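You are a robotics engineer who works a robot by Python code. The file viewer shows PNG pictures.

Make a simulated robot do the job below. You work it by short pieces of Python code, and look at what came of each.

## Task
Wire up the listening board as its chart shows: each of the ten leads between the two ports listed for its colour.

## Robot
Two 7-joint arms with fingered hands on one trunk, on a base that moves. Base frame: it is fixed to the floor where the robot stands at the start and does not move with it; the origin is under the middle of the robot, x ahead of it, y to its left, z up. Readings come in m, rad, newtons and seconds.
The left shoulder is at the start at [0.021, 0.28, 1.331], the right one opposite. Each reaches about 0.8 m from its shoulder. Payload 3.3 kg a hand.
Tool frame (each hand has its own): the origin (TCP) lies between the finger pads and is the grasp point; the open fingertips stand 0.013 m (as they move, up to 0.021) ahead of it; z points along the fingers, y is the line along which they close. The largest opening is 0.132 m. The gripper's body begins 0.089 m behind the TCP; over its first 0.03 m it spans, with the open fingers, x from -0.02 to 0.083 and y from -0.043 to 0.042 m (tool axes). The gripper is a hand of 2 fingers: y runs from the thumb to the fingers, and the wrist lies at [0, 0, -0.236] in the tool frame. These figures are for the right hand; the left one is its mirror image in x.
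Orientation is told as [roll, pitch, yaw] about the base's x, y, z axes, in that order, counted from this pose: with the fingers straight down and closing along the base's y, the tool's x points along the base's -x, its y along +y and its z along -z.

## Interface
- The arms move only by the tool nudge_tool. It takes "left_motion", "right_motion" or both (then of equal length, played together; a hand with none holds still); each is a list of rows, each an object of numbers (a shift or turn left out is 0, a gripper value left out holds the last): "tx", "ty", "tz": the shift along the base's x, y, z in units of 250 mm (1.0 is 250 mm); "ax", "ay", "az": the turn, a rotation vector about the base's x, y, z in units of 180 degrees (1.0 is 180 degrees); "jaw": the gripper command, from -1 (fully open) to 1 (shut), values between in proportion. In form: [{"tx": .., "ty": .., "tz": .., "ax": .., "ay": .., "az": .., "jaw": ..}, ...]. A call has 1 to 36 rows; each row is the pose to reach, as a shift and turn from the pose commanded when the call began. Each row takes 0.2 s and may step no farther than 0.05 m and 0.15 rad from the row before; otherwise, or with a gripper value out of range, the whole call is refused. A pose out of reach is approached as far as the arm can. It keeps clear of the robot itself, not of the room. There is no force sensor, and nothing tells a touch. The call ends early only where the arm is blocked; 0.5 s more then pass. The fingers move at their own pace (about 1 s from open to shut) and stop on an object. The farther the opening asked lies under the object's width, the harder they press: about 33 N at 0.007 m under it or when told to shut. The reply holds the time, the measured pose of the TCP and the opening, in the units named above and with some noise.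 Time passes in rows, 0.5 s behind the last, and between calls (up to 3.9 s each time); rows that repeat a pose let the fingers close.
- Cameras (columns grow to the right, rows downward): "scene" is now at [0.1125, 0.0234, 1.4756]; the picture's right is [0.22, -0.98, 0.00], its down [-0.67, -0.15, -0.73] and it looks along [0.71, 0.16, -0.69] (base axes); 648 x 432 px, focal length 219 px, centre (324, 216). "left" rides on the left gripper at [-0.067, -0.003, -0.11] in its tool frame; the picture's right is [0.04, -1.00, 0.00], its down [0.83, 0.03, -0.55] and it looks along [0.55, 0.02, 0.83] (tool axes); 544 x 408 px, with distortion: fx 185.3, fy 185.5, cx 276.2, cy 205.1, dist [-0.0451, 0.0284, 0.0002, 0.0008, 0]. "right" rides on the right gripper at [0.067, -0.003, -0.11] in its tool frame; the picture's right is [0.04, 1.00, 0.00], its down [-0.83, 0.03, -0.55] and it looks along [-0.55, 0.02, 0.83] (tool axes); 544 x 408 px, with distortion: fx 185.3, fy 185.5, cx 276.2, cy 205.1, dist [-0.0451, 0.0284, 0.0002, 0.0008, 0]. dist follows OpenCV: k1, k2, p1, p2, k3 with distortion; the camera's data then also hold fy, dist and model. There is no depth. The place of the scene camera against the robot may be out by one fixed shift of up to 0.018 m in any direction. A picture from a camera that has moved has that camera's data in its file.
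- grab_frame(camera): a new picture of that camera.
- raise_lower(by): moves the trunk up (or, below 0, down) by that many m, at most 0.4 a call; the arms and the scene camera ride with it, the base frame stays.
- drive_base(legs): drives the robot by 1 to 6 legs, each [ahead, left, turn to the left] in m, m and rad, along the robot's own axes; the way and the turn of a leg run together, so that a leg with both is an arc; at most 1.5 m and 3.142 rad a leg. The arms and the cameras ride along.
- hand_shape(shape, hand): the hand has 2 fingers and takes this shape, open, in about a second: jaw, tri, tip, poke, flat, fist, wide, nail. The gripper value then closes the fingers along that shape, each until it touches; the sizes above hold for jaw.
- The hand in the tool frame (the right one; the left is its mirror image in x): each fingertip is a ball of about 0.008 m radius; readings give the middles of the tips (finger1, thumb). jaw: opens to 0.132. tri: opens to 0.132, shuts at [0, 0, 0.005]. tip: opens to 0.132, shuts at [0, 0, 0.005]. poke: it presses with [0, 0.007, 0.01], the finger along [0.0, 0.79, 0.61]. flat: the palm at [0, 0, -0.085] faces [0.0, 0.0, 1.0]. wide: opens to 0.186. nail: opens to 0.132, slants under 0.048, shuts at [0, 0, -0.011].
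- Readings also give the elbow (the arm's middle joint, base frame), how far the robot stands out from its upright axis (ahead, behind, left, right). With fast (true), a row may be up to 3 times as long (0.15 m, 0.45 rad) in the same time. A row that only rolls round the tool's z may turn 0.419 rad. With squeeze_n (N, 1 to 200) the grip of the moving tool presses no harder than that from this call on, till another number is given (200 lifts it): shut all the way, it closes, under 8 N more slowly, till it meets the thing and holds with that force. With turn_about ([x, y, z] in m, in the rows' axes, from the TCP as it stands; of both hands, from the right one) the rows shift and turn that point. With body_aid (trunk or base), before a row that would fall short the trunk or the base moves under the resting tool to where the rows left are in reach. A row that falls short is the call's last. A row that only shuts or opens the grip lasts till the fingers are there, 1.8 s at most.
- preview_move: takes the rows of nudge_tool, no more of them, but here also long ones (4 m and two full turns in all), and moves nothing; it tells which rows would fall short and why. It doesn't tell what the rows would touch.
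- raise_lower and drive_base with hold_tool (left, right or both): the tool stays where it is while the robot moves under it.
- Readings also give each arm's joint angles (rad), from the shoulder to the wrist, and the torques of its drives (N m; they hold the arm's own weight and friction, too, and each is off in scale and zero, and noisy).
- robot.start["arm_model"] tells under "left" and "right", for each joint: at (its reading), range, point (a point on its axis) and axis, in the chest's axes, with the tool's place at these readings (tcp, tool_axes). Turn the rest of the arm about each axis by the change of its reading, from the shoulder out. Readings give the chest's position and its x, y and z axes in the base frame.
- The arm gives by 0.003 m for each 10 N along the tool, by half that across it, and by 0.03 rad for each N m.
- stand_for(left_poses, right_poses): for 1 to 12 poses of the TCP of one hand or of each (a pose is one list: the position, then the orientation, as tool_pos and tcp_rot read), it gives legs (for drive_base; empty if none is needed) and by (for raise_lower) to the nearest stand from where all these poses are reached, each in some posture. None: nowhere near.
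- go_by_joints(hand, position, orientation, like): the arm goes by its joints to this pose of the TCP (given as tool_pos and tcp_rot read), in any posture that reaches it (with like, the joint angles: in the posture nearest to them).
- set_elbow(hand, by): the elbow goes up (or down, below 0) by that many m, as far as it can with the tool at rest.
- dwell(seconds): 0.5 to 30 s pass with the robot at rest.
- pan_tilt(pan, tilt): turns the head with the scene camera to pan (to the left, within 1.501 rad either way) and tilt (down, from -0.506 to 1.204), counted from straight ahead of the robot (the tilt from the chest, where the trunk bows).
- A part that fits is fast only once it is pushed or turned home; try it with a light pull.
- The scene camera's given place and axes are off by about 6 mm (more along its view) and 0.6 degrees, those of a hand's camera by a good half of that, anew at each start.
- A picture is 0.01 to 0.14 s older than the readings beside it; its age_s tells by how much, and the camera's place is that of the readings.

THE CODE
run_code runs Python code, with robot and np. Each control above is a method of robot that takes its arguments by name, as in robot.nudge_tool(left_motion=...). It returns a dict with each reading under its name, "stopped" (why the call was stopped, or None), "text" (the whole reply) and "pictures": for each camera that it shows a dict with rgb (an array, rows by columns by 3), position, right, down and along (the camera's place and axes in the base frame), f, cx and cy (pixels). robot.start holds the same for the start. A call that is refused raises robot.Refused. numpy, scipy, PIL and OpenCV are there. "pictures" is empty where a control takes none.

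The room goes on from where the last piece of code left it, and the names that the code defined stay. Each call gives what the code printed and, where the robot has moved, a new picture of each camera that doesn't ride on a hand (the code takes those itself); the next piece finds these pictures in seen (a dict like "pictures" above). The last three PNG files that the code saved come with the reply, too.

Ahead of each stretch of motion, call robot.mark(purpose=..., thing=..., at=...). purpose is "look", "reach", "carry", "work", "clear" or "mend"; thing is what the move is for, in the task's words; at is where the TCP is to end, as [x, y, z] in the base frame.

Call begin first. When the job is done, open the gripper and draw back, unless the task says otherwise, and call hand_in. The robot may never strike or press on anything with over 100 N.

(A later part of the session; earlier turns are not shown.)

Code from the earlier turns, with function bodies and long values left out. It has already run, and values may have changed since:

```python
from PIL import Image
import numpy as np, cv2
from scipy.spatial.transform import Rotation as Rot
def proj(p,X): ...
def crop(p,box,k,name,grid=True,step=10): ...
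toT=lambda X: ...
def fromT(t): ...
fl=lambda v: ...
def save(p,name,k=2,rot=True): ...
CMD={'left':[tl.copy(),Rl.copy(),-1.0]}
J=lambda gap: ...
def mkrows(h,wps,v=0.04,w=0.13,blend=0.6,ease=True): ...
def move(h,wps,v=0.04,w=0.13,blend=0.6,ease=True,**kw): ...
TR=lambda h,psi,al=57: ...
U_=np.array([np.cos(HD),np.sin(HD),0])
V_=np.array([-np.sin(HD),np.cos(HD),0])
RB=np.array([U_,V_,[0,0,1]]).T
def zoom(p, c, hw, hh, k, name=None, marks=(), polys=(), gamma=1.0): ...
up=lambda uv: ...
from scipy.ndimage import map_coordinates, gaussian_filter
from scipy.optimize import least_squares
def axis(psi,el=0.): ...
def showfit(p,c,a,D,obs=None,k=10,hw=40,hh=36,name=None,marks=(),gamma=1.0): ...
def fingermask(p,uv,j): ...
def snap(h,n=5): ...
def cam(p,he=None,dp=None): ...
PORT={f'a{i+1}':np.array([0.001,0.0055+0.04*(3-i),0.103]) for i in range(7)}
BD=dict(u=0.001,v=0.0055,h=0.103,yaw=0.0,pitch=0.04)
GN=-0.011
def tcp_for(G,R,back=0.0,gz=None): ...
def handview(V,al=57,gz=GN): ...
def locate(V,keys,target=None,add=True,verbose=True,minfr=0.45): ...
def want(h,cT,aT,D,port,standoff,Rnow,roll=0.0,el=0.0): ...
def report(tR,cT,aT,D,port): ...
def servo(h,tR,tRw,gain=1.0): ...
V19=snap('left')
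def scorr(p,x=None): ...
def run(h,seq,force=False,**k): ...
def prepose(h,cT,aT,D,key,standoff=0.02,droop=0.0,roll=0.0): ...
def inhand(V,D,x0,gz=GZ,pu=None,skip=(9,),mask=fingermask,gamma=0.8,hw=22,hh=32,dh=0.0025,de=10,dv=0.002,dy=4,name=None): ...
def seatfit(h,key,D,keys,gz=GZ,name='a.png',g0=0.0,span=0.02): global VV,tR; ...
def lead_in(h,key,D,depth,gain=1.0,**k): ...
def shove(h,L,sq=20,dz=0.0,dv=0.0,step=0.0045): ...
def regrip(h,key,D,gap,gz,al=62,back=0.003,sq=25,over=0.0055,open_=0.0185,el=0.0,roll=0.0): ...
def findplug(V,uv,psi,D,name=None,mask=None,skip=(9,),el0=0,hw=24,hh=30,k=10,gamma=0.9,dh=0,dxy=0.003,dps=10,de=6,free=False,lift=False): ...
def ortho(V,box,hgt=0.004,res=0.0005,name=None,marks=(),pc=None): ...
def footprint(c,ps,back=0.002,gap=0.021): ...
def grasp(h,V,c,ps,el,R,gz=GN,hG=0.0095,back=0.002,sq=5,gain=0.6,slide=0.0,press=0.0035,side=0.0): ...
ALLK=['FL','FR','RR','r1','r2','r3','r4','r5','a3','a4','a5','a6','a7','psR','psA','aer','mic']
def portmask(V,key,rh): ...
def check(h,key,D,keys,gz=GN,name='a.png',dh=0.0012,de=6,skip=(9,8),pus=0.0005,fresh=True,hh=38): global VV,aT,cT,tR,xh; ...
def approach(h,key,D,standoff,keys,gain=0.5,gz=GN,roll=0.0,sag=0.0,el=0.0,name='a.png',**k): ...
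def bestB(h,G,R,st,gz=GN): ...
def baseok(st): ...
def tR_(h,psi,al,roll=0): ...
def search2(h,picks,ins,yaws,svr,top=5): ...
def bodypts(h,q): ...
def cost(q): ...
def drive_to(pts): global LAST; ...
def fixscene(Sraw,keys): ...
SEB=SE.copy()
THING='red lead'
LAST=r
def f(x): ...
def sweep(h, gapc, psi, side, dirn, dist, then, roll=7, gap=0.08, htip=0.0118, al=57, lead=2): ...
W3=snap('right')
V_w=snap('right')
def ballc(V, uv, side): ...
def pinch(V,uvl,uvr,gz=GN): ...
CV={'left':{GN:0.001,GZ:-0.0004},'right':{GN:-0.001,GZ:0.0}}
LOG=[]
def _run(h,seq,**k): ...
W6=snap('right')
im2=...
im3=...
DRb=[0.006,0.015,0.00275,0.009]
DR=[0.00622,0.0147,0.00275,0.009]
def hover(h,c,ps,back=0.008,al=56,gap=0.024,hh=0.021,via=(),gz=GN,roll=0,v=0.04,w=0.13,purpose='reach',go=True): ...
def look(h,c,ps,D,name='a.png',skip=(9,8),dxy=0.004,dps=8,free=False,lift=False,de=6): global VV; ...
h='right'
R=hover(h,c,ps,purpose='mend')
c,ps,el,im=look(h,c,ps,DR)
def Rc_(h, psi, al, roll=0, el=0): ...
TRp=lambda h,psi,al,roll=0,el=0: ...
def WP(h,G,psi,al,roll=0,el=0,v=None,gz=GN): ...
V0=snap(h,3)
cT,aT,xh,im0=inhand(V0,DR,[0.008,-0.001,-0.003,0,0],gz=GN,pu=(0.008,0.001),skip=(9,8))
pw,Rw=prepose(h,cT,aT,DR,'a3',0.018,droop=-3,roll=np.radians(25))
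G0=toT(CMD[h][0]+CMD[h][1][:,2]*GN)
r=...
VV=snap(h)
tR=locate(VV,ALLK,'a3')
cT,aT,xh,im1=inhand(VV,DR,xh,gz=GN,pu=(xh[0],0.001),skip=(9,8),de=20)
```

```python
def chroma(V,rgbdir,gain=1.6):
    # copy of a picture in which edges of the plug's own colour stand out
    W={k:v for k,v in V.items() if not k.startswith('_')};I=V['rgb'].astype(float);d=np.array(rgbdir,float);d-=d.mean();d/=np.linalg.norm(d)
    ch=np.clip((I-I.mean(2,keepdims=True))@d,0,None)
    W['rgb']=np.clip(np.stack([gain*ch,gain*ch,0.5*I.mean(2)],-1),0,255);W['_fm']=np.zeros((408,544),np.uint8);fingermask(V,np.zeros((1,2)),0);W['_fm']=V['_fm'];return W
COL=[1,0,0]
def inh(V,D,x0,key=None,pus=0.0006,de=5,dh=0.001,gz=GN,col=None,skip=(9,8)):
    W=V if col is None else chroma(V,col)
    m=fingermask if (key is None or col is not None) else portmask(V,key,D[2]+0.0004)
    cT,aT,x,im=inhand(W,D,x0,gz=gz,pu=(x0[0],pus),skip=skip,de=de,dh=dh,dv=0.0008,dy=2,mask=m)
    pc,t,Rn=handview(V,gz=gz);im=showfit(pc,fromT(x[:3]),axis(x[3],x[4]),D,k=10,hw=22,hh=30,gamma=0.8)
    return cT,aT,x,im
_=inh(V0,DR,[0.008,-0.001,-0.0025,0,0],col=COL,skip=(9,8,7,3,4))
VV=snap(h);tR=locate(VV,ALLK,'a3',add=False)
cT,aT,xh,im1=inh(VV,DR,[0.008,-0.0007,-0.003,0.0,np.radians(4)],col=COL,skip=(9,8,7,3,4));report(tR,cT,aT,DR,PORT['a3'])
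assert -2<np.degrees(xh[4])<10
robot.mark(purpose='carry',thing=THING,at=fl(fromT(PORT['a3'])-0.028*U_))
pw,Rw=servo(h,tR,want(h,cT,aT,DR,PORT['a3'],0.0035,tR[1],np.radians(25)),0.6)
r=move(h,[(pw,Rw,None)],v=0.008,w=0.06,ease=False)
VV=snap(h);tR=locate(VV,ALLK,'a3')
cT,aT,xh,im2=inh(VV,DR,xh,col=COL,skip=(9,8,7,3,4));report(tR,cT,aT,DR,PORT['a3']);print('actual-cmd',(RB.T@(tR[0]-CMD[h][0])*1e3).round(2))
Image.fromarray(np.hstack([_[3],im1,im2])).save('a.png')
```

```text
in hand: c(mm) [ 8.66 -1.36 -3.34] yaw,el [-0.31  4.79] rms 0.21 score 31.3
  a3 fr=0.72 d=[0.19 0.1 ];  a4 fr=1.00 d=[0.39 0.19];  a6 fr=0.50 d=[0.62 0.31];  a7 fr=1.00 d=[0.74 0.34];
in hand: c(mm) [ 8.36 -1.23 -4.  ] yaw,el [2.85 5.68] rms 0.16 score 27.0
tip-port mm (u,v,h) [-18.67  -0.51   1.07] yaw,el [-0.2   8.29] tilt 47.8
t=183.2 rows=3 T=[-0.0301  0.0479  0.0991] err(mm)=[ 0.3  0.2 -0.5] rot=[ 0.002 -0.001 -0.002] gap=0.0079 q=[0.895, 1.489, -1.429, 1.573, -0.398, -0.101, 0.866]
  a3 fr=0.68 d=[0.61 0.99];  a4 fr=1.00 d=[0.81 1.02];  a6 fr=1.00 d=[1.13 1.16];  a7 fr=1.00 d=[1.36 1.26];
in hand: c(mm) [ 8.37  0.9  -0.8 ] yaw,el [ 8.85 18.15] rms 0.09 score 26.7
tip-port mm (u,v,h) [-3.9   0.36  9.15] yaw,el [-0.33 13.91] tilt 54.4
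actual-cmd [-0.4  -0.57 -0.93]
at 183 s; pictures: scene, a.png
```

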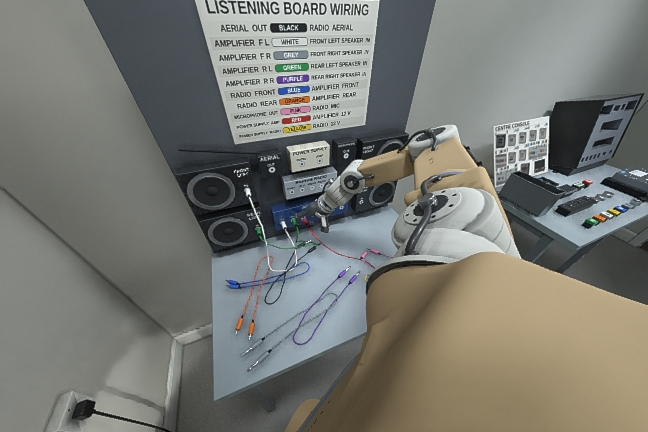

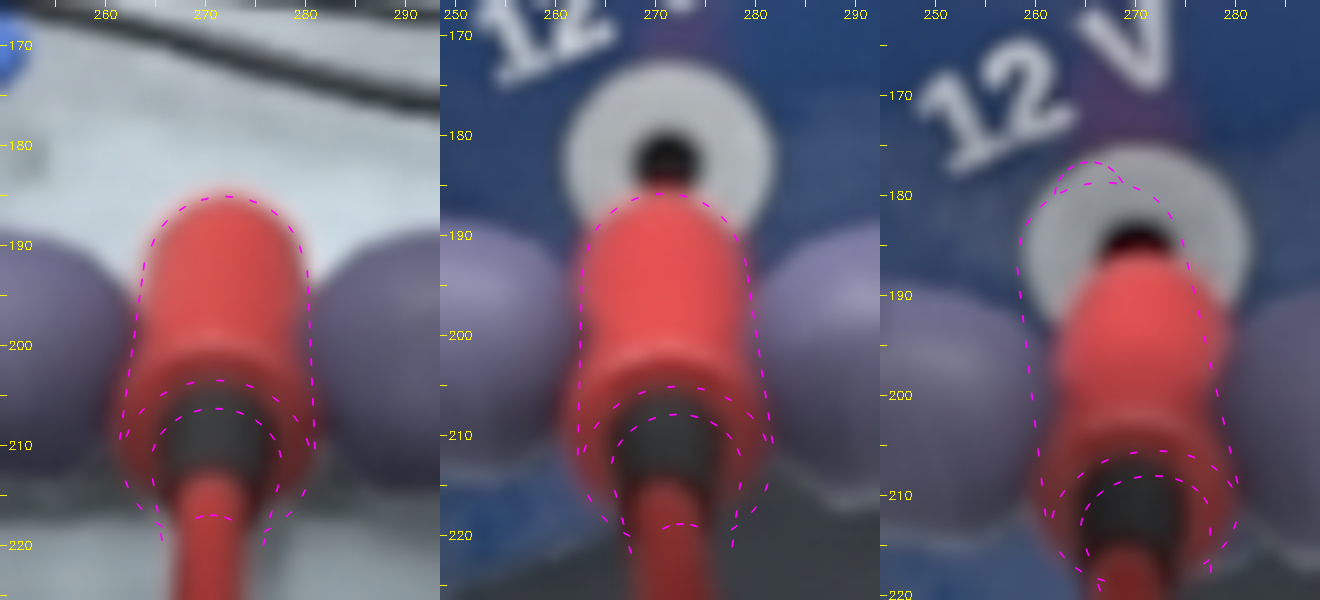

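```python
print(LAST['right_fingertips'],[l[1]['right_fingertips'] for l in LOG[-4:]],[l[1]['right_finger_gap'] for l in LOG[-4:]])
cT,aT,xh,im2=inh(VV,DR,[0.0083,-0.001,-0.003,0.0,np.radians(3)],key='a3',de=3,skip=(9,8,3,4));report(tR,cT,aT,DR,PORT['a3'])
a_=zoom(V0,(271,203),50,22,10,gamma=0.7);b_=zoom(VV,(271,203),50,22,10,gamma=0.7)
Image.fromarray(np.vstack([a_,b_])).save('b.png');Image.fromarray(im2).save('a.png')
```

```text
[[-0.0005, 0.012, -0.0102], [0.0003, -0.0132, -0.0123]] [[[0.0004, 0.0195, -0.011], [0.0005, -0.0205, -0.0121]], [[0.0004, 0.0102, -0.0121], [0.0005, -0.0132, -0.0136]], [[0.0, 0.0111, -0.0107], [0.0002, -0.0135, -0.0119]], [[-0.0005, 0.012, -0.0102], [0.0003, -0.0132, -0.0123]]] [0.0225, 0.0109, 0.0094, 0.0079]
in hand: c(mm) [ 9.06 -0.53 -3.8 ] yaw,el [-0.51  2.91] rms 0.15 score 20.5
tip-port mm (u,v,h) [-2.94 -0.32 -1.5 ] yaw,el [-1.98 -3.81] tilt 54.4
at 183 s; pictures: b.png, a.png
```

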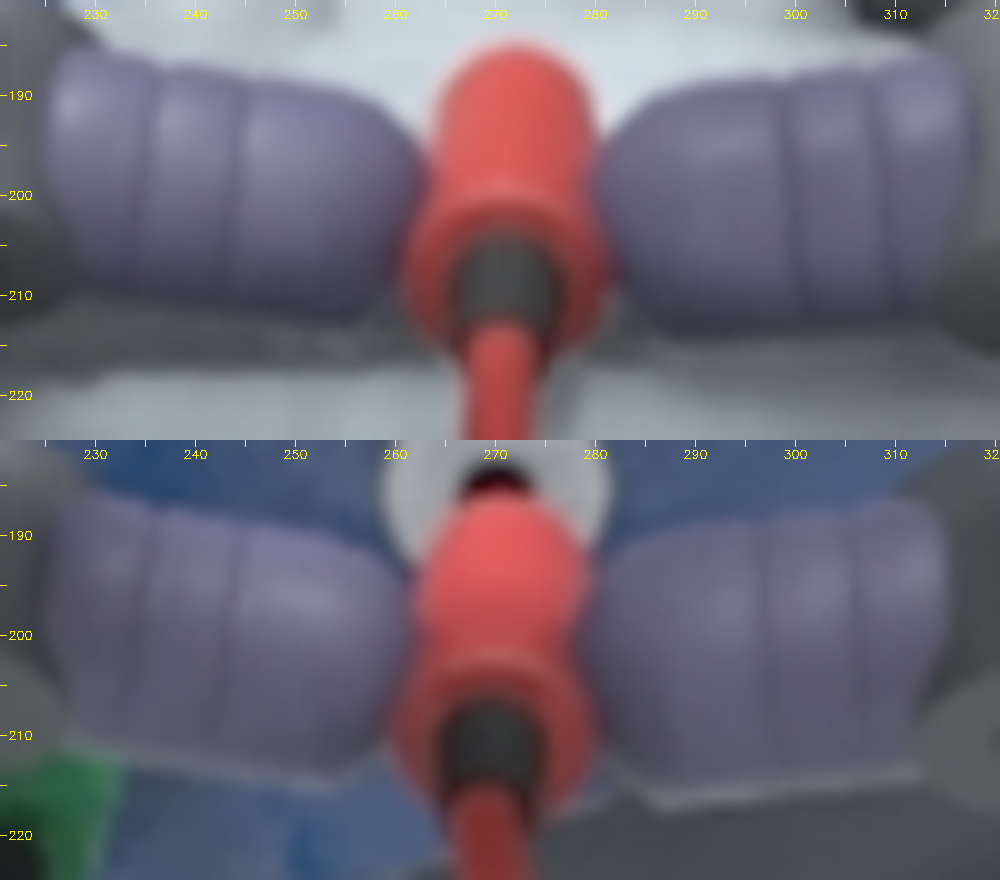

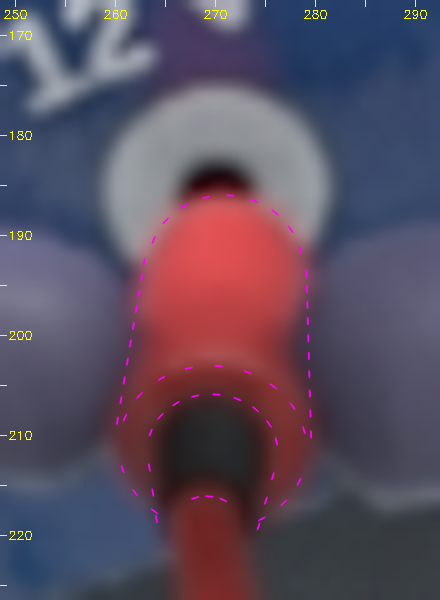

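```python
def enter(h,key,D,depth,roll,gain=0.7,el=0.0,pre=0.002,**k):
    n=axis(BD['yaw'])
    pw,Rw=servo(h,tR,want(h,cT,aT,D,PORT[key],pre,tR[1],np.radians(roll),np.radians(el)),gain)
    seq=mkrows(h,[(pw,Rw,None)],v=0.008,w=0.06,ease=False)
    m=int(np.ceil((depth+pre)/0.003));seq+=[(pw+d*n,Rw,1.0) for d in np.linspace(0,depth+pre,m+1)[1:]]
    robot.mark(purpose='work',thing=THING,at=fl(pw+(pre+D[3])*n))
    r=run(h,seq,**k);print(r[h+'_joint torques']);return r
print(LAST['right_joint torques'])
r=enter(h,'a3',DR,0.005,25)
VV=snap(h);tR=locate(VV,ALLK,'a3',add=False)
cT,aT,xh,im2=inh(VV,DR,xh,key='a3',de=3,skip=(9,8,3,4),pus=0.001);report(tR,cT,aT,DR,PORT['a3']);print('actual-cmd',(RB.T@(tR[0]-CMD[h][0])*1e3).round(2))
Image.fromarray(np.hstack([im2,zoom(VV,(271,196),40,30,10,gamma=0.7)])).save('a.png')
```

```text
[9.15, 12.06, 5.62, 0.48, 0.68, 0.13, -0.12]
t=184.6 rows=5 T=[-0.0242  0.0491  0.0987] err(mm)=[-1.8  2.1 -0.3] rot=[-0.     0.005  0.007] gap=0.008 q=[0.869, 1.485, -1.443, 1.562, -0.314, -0.108, 0.796]
[10.31, 12.61, 6.58, -0.34, 1.41, -0.72, -0.09]
  a3 fr=0.57 d=[0.91 0.23];  a4 fr=0.80 d=[0.96 0.31];  a6 fr=1.00 d=[0.95 0.27];  a7 fr=0.78 d=[1.   0.32];
in hand: c(mm) [ 9.71 -0.75 -4.29] yaw,el [-1.16  7.22] rms 0.12 score 21.4
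tip-port mm (u,v,h) [ 3.8  -0.05  0.49] yaw,el [-1.95  3.35] tilt 51.9
actual-cmd [-2.1   0.21 -0.97]
at 185 s; pictures: scene, a.png
```

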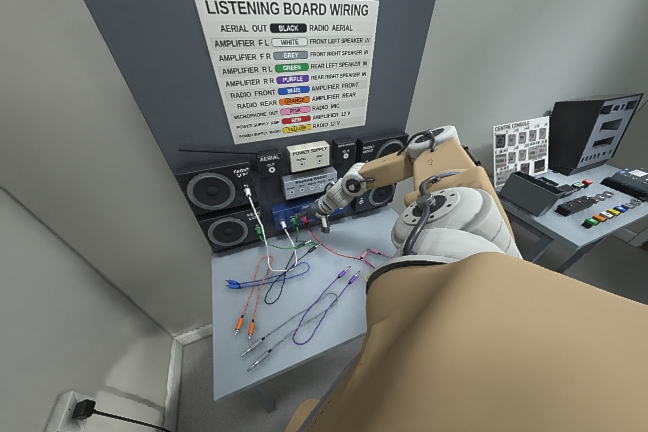

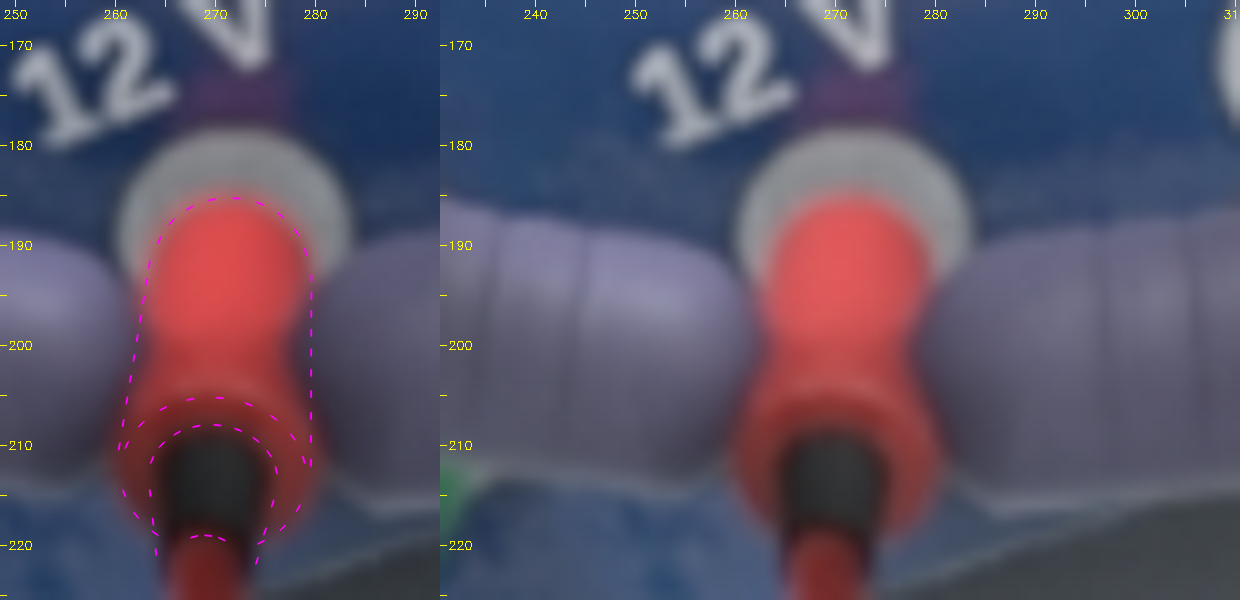

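```python
th=np.linspace(0,2*np.pi,60);E=np.c_[0*th,np.cos(th),np.sin(th)]@RB.T
def overlay(V,key,D,cT,aT,k=14,hw=24,hh=26):
    pc=cam(V);t,R=V['tool'];dp=V.get('dp',np.zeros(6));t=t+dp[:3];R=Rot.from_rotvec(dp[3:]).as_matrix()@R
    P=fromT(PORT[key]);c=t+R@cT;a=R@aT
    return zoom(V,(271,199),hw,hh,k,polys=[(proj(pc,P+0.009*E),(0,255,0)),(proj(pc,P+0.0035*E),(0,255,0)),(proj(pc,c+D[1]*a+D[0]*E),(255,255,0)),(proj(pc,c-D[1]*a+D[0]*E),(255,255,0))],marks=[proj(pc,c+(D[1]+D[3])*a)],gamma=0.7)
Image.fromarray(overlay(VV,'a3',DR,cT,aT)).save('a.png')
pc=cam(VV);print(toT(pc['position'])-PORT['a3'],up(proj(pc,fromT(PORT['a3']))))
for g in(0,0.005,0.009):print(g,up(proj(pc,fromT(PORT['a3'])-g*U_)))
```

```text
[-0.1362 -0.0276  0.0513] [272.0003 189.3517]
0 [272.0003 189.3517]
0.005 [271.746  191.8888]
0.009 [271.5307 194.0352]
at 185 s; pictures: a.png
```

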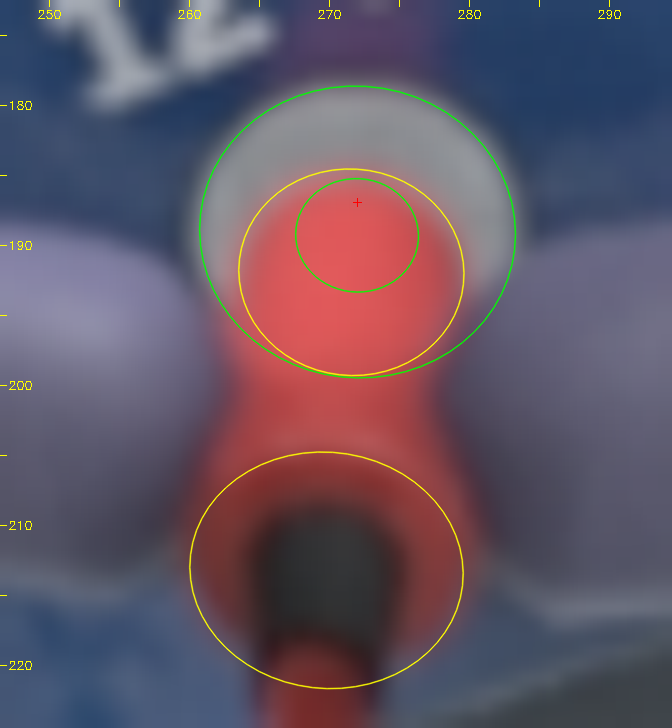

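```python
Vprev=VV
r=shove(h,0.0085,sq=13,dz=0.0005,dv=-0.0015,step=0.003)
VV=snap(h);tR=locate(VV,ALLK,'a3',add=False)
cT,aT,xh,im2=inh(VV,DR,xh,key='a3',de=5,dh=0.002,skip=(9,8,3,4),pus=0.002);report(tR,cT,aT,DR,PORT['a3']);print('actual-cmd',(RB.T@(tR[0]-CMD[h][0])*1e3).round(2))
Image.fromarray(np.hstack([overlay(VV,'a3',DR,cT,aT,k=11),zoom(VV,(271,199),30,26,11,gamma=0.7)])).save('a.png')
```

```text
t=185.9 rows=4 T=[-0.0167  0.047   0.0981] err(mm)=[-2.8  1.3 -1.4] rot=[-0.004  0.004  0.005] gap=0.0074 q=[0.876, 1.468, -1.436, 1.517, -0.325, -0.08, 0.784]
[10.31, 14.74, 6.29, -1.2, 1.37, -1.14, -0.08]
  a3 fr=0.45 d=[0.9  0.69];  a4 fr=0.57 d=[1.12 0.76];  a6 fr=1.00 d=[1.25 0.83];
in hand: c(mm) [ 7.97 -0.4  -7.51] yaw,el [1.71 8.34] rms 0.09 score 17.9
tip-port mm (u,v,h) [ 9.91  1.31 -1.27] yaw,el [0.2  5.61] tilt 51.9
actual-cmd [-2.47  0.5  -1.47]
at 186 s; pictures: scene, a.png
```

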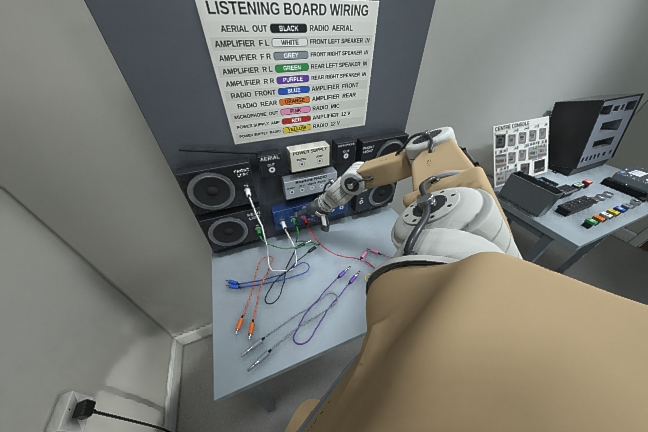

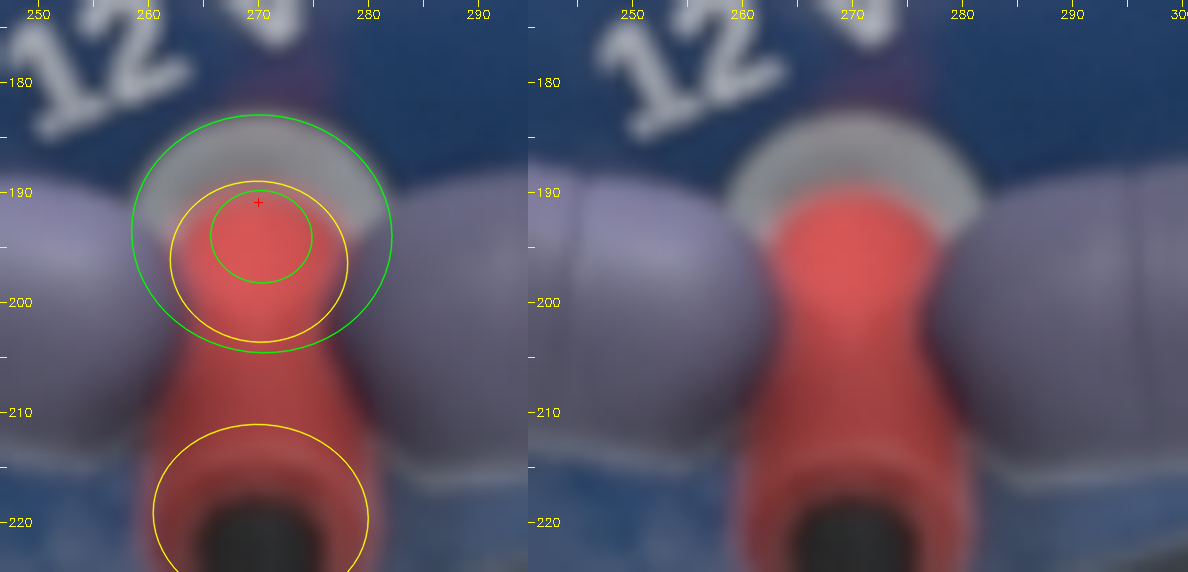

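```python
crop(seen['scene'],(280,200,330,240),20,'s.png',step=5)
a_=zoom(Vprev,(271,205),22,34,14,gamma=0.7);b_=zoom(VV,(271,210),22,34,14,gamma=0.7)
Image.fromarray(np.hstack([a_,b_])).save('a.png')
c_=zoom(W6,(271,192),22,16,20,gamma=0.6);d_=zoom(V19,(281,197),14,16,20,gamma=0.5)
Image.fromarray(np.hstack([c_,d_])).save('b.png')
```

```text
at 186 s; pictures: s.png, a.png, b.png
```

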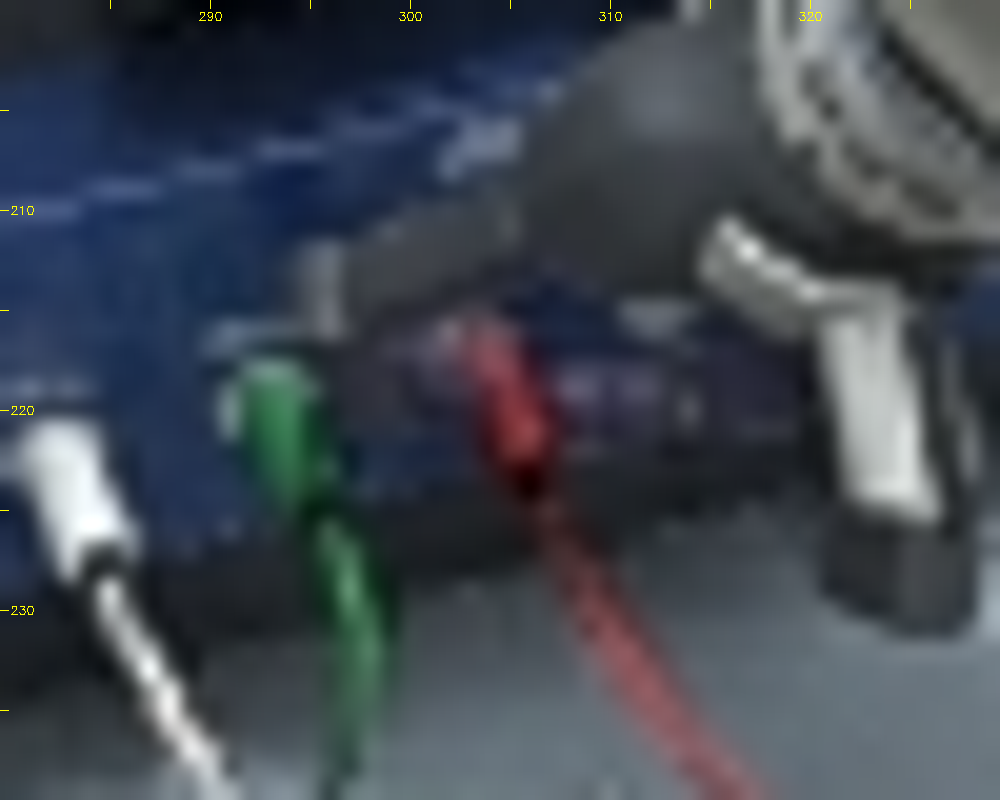

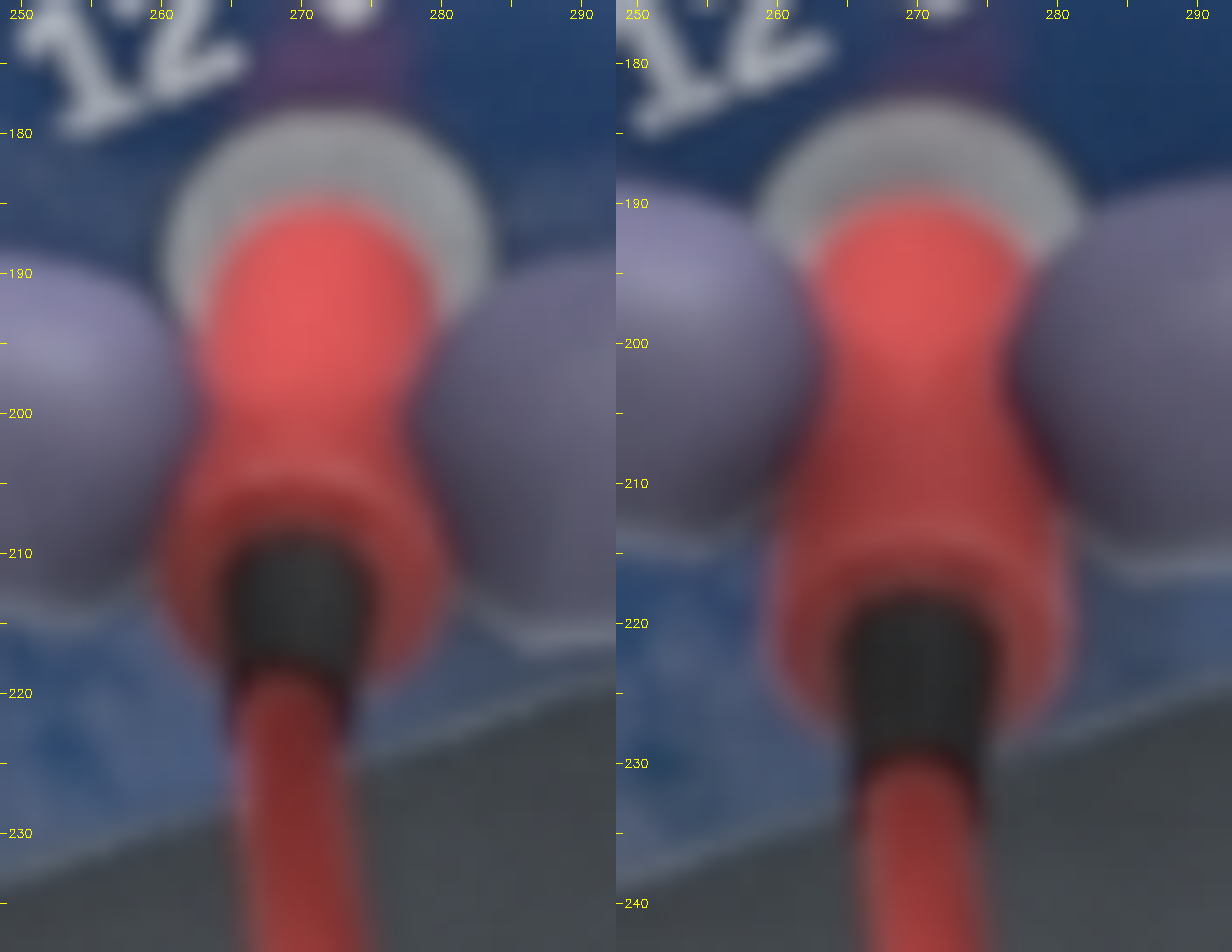

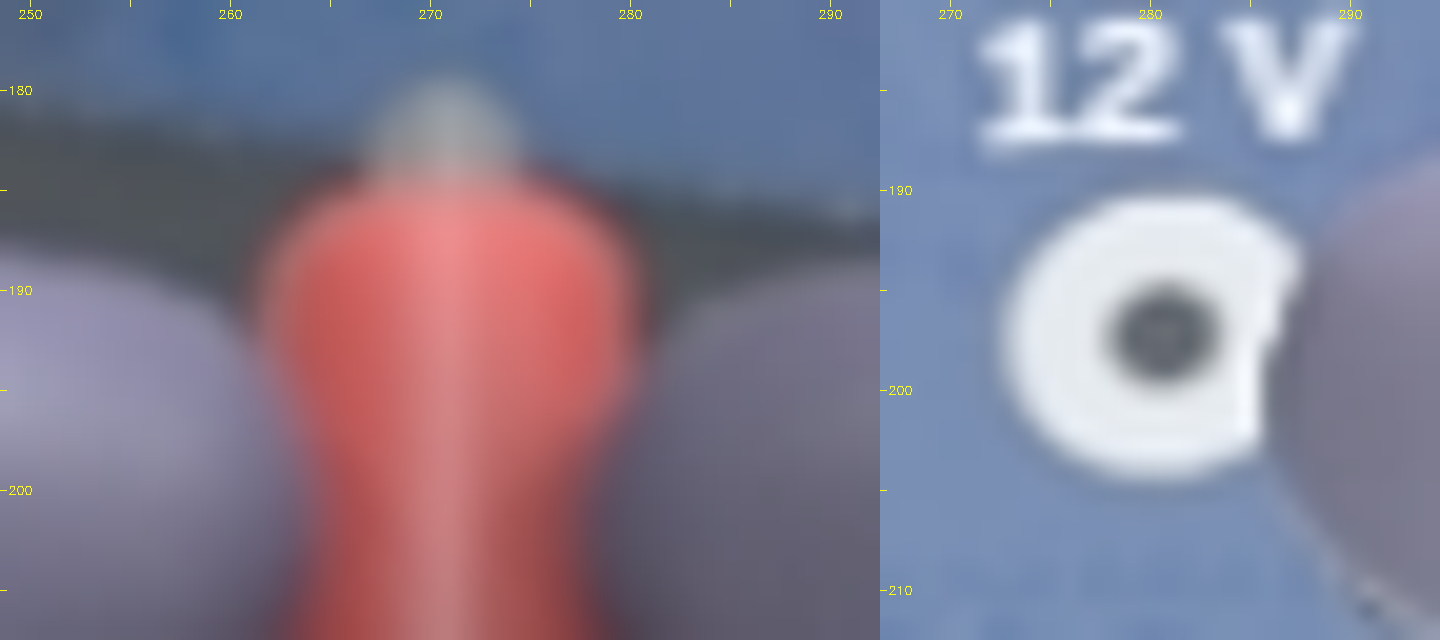

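```python
def feat(pc,c,a,D):
    w=pc['position']-c;e=w-(w@a)*a;e/=np.linalg.norm(e);f=np.cross(a,e)
    ft=up(proj(pc,c+(D[1]-0.0003)*a+(D[0]-0.0003)*e));rt=up(proj(pc,c-(D[1]-0.0003)*a+(D[0]-0.0003)*e))
    wd=np.linalg.norm(proj(pc,c-D[1]*a+D[0]*f)-proj(pc,c-D[1]*a-D[0]*f));return np.r_[ft,rt,wd]
pc0,t0,Rn0=handview(V0);f0=feat(pc0,fromT([0.00836,-0.00136,-0.00246]),axis(np.radians(-0.55),np.radians(0.96)),DR);print(f0)
for V_i,obs in((Vprev,[271.3,185.0,269.7,205.0,21.3]),(VV,[269.9,189.3,270.2,214.3,22.3])):
    pc=cam(V_i);P=fromT(PORT['a3'])
    for dep in(0,0.003,0.006,0.009):
        def f(x):
            a=axis(BD['yaw']+x[2],x[3]);tip=P+dep*axis(BD['yaw'])+x[0]*V_+[0,0,x[1]];return feat(pc,tip-(DR[1]+DR[3])*a,a,DR)
        s=least_squares(lambda x:f(x)[:4]-obs[:4],np.zeros(4),x_scale=[1e-3,1e-3,0.02,0.02]);x=s.x
        a=axis(BD['yaw']+x[2],x[3]);cc_=P+dep*axis(BD['yaw'])+x[0]*V_+[0,0,x[1]]-(DR[1]+DR[3])*a
        Sc=scorr(seen['scene'],SEB)
        print(dep,'tip v,h',(x[:2]*1e3).round(1),'yaw,el',np.degrees(x[2:]).round(1),'width',(f(x)[4]*21/f0[4]).round(1),obs[4],'scene rear',proj(Sc,cc_-(DR[1]+0.002)*a).round(1),'front',proj(Sc,cc_+DR[1]*a).round(1))
for k in('a1','a2'):print(k,proj(Sc,fromT(PORT[k])-0.0332*U_).round(1),proj(Sc,fromT(PORT[k])).round(1))
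```

```text
[272.5906 185.2004 271.6542 200.7331  20.0126]
0 tip v,h [-0.2  2.2] yaw,el [-1.3  2.7] width 21.3 21.3 scene rear [306.2 223.6] front [303.7 218. ]
0.003 tip v,h [0.3 1.3] yaw,el [-1.6  3.4] width 20.7 21.3 scene rear [305.8 223.4] front [303.4 217.7]
0.006 tip v,h [0.8 0.4] yaw,el [-2.   4.1] width 20.1 21.3 scene rear [305.4 223.2] front [303.  217.5]
0.009 tip v,h [ 1.2 -0.5] yaw,el [-2.4  4.8] width 19.5 21.3 scene rear [304.9 223. ] front [302.6 217.2]
0 tip v,h [-1.   3.1] yaw,el [-0.1  6.9] width 22.6 22.3 scene rear [306.6 223.8] front [304.  217.9]
0.003 tip v,h [-0.5  2.1] yaw,el [-0.6  7.9] width 21.8 22.3 scene rear [306.2 223.7] front [303.6 217.6]
0.006 tip v,h [0.  1.2] yaw,el [-1.   8.8] width 21.2 22.3 scene rear [305.7 223.5] front [303.2 217.4]
0.009 tip v,h [0.5 0.3] yaw,el [-1.4  9.9] width 20.5 22.3 scene rear [305.3 223.4] front [302.8 217.1]
a1 [284.5 228.1] [282.4 222.2]
a2 [295.3 225.2] [292.8 219.5]
at 186 s; pictures: none, as the robot has not moved
```

```python
def relw(V,y,x0=270):
    I=V['rgb'][::-1,::-1].astype(float);xs=np.arange(x0-10,x0+10.01,0.05)
    out=[]
    for yy in(y-1,y,y+1):
        L=map_coordinates(I[...,0],[xs*0+yy,xs],order=3);m=len(xs)//2;lo=L[m-60:m+60].min()
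        l=L[:m];r=L[m:];hl=l[20:110].max();hr=r[90:180].max()
        il=np.where(l>(lo+hl)/2)[0].max();ir=np.where(r>(lo+hr)/2)[0].min();out.append(xs[m+ir]-xs[il])
    return np.round(out,2)
print(relw(V0,208.5,271),relw(Vprev,213,270),relw(VV,222.5,270))
Vp2=VV;n=axis(BD['yaw']);p0,R0g,_=CMD[h]
robot.mark(purpose='mend',thing=THING,at=fl(p0-0.0045*n))
r=run(h,[(p0-0.0025*n,R0g,1.0),(p0-0.0045*n+0.0005*V_,R0g,1.0)],squeeze_n=10);print(r[h+'_joint torques'])
VV=snap(h);tR=locate(VV,ALLK,'a3',add=False);print('actual-cmd',(RB.T@(tR[0]-CMD[h][0])*1e3).round(2))
Image.fromarray(np.hstack([zoom(Vp2,(271,208),22,32,12,gamma=0.7),zoom(VV,(271,208),22,32,12,gamma=0.7)])).save('a.png')
```

```text
[11.4  11.9  12.05] [11.35 11.5  11.4 ] [11.9  11.95 11.9 ]
t=186.7 rows=2 T=[-0.0168  0.0461  0.1003] err(mm)=[1.5 0.  0.8] rot=[-0.001  0.003  0.005] gap=0.0066 q=[0.873, 1.478, -1.436, 1.532, -0.318, -0.089, 0.787]
[6.76, 13.57, 4.16, 0.56, 0.23, 0.08, -0.06]
  a3 fr=0.40 d=[0.67 0.93];  a4 fr=0.57 d=[0.67 1.03];  a6 fr=1.00 d=[0.49 1.01];
actual-cmd [ 1.18 -0.46 -0.25]
at 187 s; pictures: scene, a.png
```

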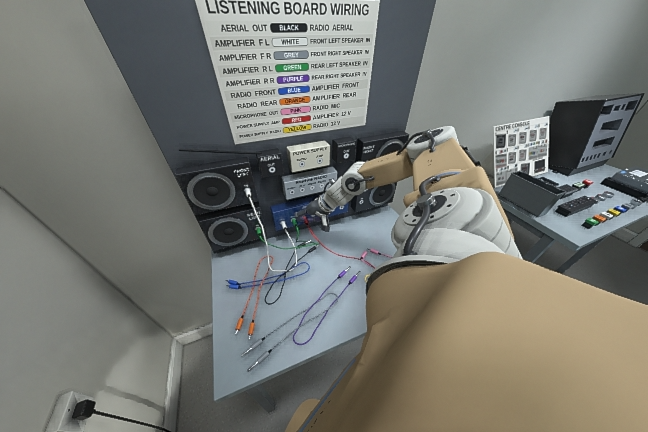

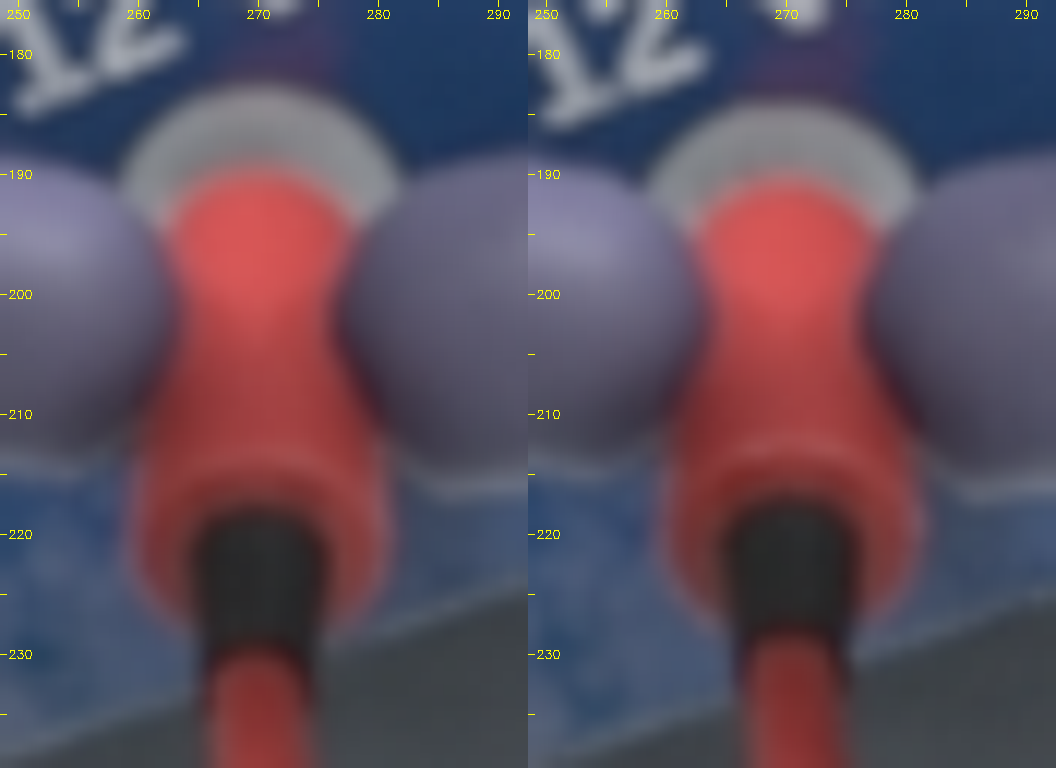

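```python
def redmap(V,c,hw,hh,k=10,g=6):
    I=V['rgb'].astype(float);W=dict(V);d=I[...,0]-0.75*I[...,1];W['rgb']=np.clip(np.stack([d*g+60]*3,-1),0,255);return zoom(W,c,hw,hh,k)
Image.fromarray(np.hstack([redmap(v,(271,178),20,26) for v in(Vprev,Vp2,VV)])).save('a.png')
Image.fromarray(np.hstack([zoom(v,(271,178),20,26,10,gamma=0.6) for v in(Vprev,Vp2,VV)])).save('b.png')
n=axis(BD['yaw']);P=fromT(PORT['a3']);mir=lambda X:X-2*((X-P)@n)*n
for V_i,obs in((Vprev,[271.3,185.0,269.7,205.0,21.3]),(Vp2,[269.9,189.3,270.2,214.3,22.3]),(VV,[270.0,190.3,270.6,213.0,22.3])):
    pc=cam(V_i)
    for dep in(0,0.003,0.006,0.009):
        def f(x):
            a=axis(BD['yaw']+x[2],x[3]);tip=P+dep*n+x[0]*V_+[0,0,x[1]];return feat(pc,tip-(DR[1]+DR[3])*a,a,DR)
        x=least_squares(lambda x:f(x)[:4]-obs[:4],np.zeros(4),x_scale=[1e-3,1e-3,0.02,0.02]).x
        a=axis(BD['yaw']+x[2],x[3]);cc_=P+dep*n+x[0]*V_+[0,0,x[1]]-(DR[1]+DR[3])*a
        w=mir(pc['position'])-cc_;e=w-(w@a)*a;e/=np.linalg.norm(e)
        print(dep,'tip v,h',(x[:2]*1e3).round(1),'yaw,el',np.degrees(x[2:]).round(1),'mirror rear top',up(proj(pc,mir(cc_-DR[1]*a+DR[0]*e))).round(1))
```

```text
0 tip v,h [-0.2  2.2] yaw,el [-1.3  2.7] mirror rear top [272.9 167.9]
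0.003 tip v,h [0.3 1.3] yaw,el [-1.6  3.4] mirror rear top [272.7 170.4]
0.006 tip v,h [0.8 0.4] yaw,el [-2.   4.1] mirror rear top [272.5 172.9]
0.009 tip v,h [ 1.2 -0.5] yaw,el [-2.4  4.8] mirror rear top [272.3 175.4]
0 tip v,h [-1.   3.1] yaw,el [-0.1  6.9] mirror rear top [275.1 172.3]
0.003 tip v,h [-0.5  2.1] yaw,el [-0.6  7.9] mirror rear top [275.  175.1]
0.006 tip v,h [0.  1.2] yaw,el [-1.   8.8] mirror rear top [274.8 178.1]
0.009 tip v,h [0.5 0.3] yaw,el [-1.4  9.9] mirror rear top [274.7 181. ]
0 tip v,h [-0.9  2.7] yaw,el [1.2 4.4] mirror rear top [275.2 171.9]
0.003 tip v,h [-0.4  1.7] yaw,el [0.9 5.2] mirror rear top [275.  174.7]
0.006 tip v,h [0.1 0.8] yaw,el [0.5 6.1] mirror rear top [274.9 177.5]
0.009 tip v,h [ 0.7 -0.1] yaw,el [0.2 7. ] mirror rear top [274.7 180.4]
at 187 s; pictures: a.png, b.png
```

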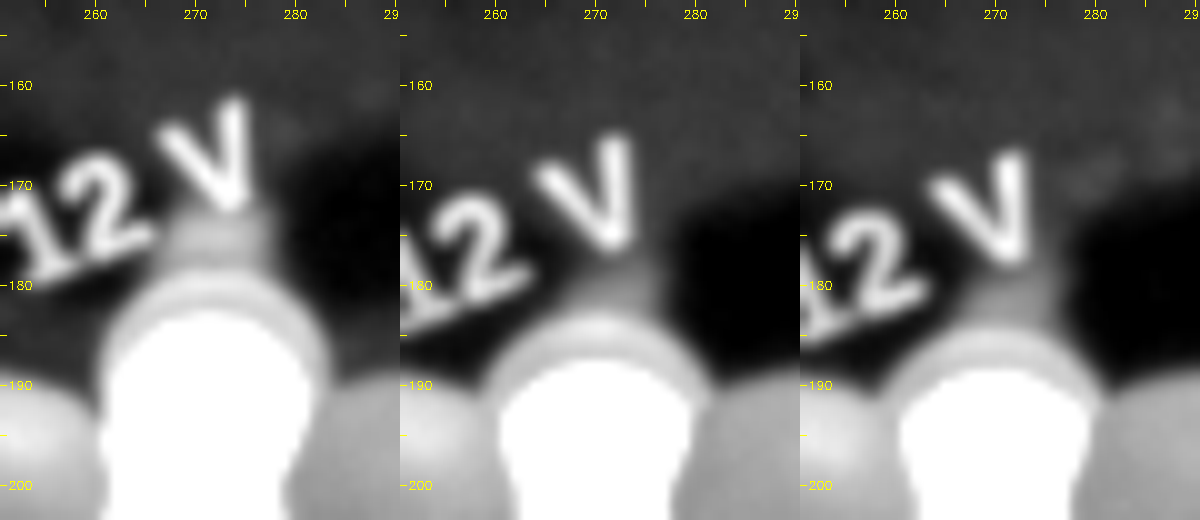

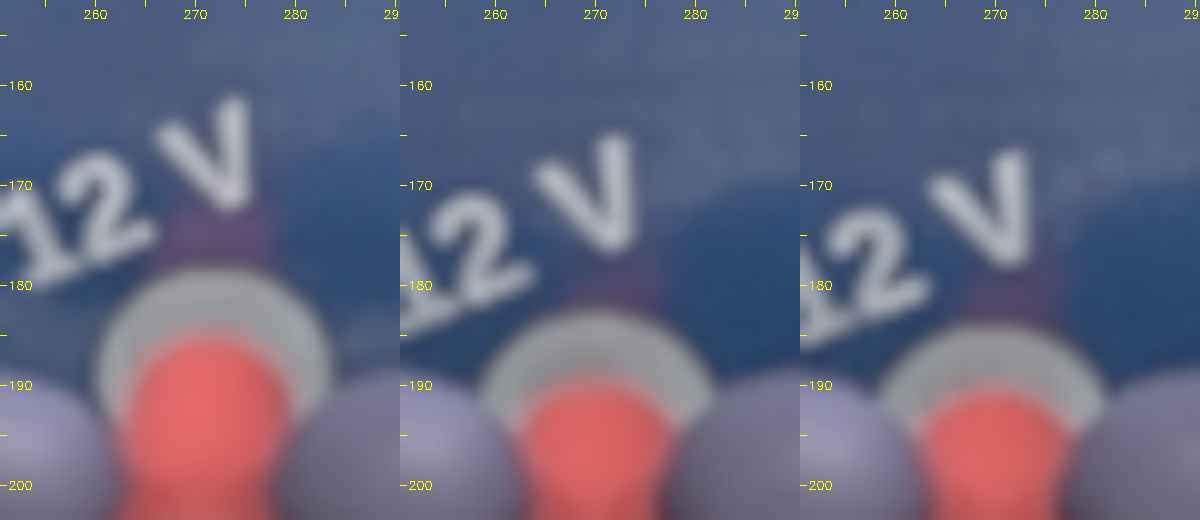

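```python
Vp3=VV;p0,R0g,_=CMD[h];upr=Rot.from_rotvec(n*np.radians(25)).as_matrix()@np.array([0,0,1.])
r=run(h,[(p0-0.0008*n+0.0025*upr,R0g,1.0)]);print(r[h+'_joint torques'])
VV=snap(h);tR=locate(VV,ALLK,'a3',add=False);print('actual-cmd',(RB.T@(tR[0]-CMD[h][0])*1e3).round(2))
Image.fromarray(np.hstack([zoom(Vp3,(271,206),22,32,12,gamma=0.7),zoom(VV,(271,206),22,32,12,gamma=0.7)])).save('a.png')
```

```text
t=187.4 rows=1 T=[-0.0185  0.0452  0.1007] err(mm)=[ 0.7  0.2 -1.1] rot=[-0.001  0.003  0.005] gap=0.0064 q=[0.873, 1.487, -1.435, 1.543, -0.321, -0.089, 0.789]
[6.91, 13.66, 4.21, 0.68, 0.2, 0.18, -0.04]
  a3 fr=0.38 d=[ 0.52 -0.04];  a4 fr=0.53 d=[0.54 0.1 ];  a6 fr=1.00 d=[0.4  0.09];  a7 fr=0.68 d=[0.32 0.17];
actual-cmd [ 1.18 -0.79 -0.85]
at 187 s; pictures: scene, a.png
```

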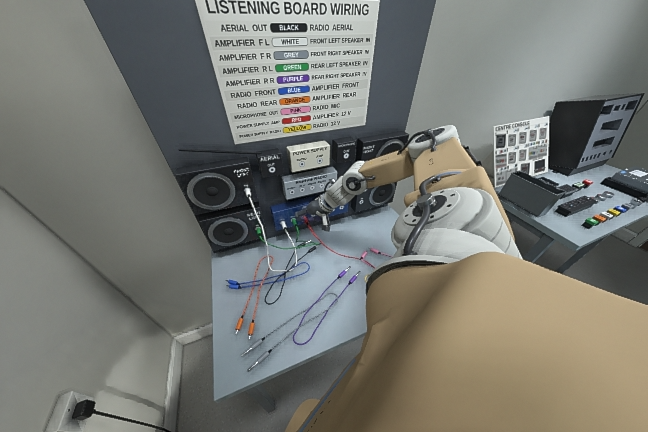

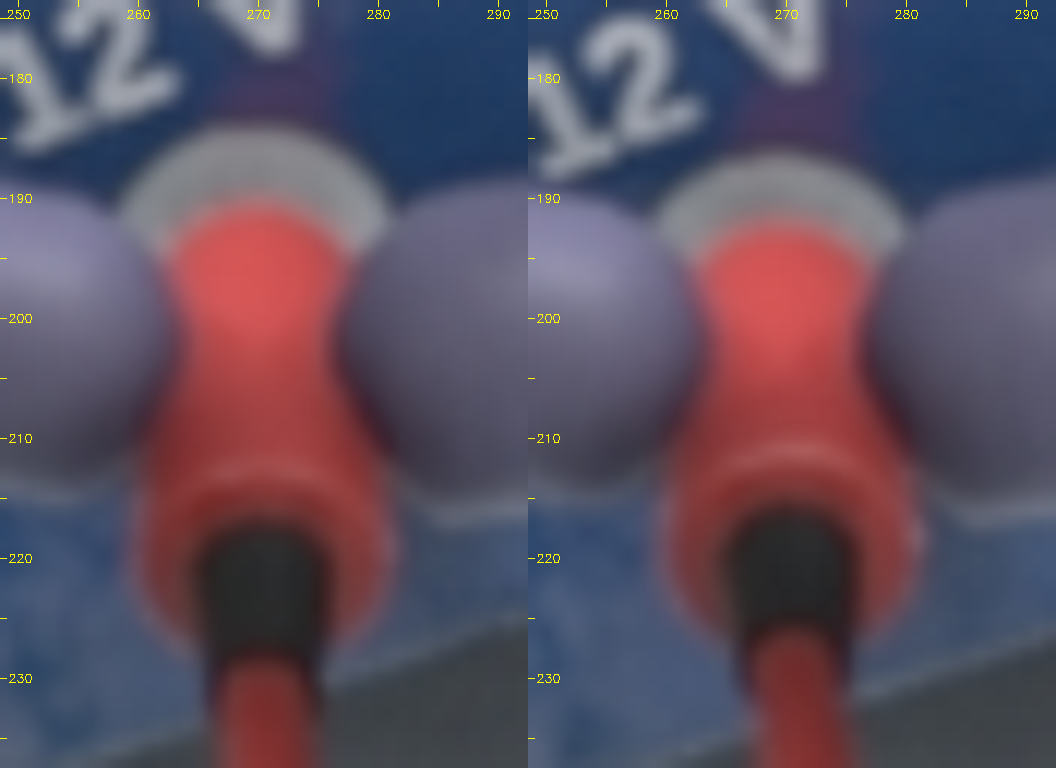

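```python
Vp4=VV
robot.mark(purpose='work',thing=THING,at=fl(CMD[h][0]+0.008*n))
r=shove(h,0.0105,sq=20,dz=0.0014,dv=-0.0013,step=0.003)
VV=snap(h);tR=locate(VV,ALLK,'a3',add=False);print('actual-cmd',(RB.T@(tR[0]-CMD[h][0])*1e3).round(2))
Image.fromarray(np.hstack([zoom(Vp4,(271,208),24,32,12,gamma=0.7),zoom(VV,(271,208),24,32,12,gamma=0.7)])).save('a.png')
```

```text
t=189.0 rows=5 T=[-0.0129  0.0444  0.1027] err(mm)=[-4.2  0.6 -0.5] rot=[-0.003  0.008  0.008] gap=0.0057 q=[0.883, 1.471, -1.424, 1.501, -0.346, -0.063, 0.777]
[11.04, 14.84, 6.64, -2.23, 1.38, -1.66, -0.13]
  a3 fr=0.28 d=[0.86 0.16];  a6 fr=1.00 d=[0.84 0.33];
actual-cmd [-4.31  0.21 -0.73]
at 189 s; pictures: scene, a.png
```

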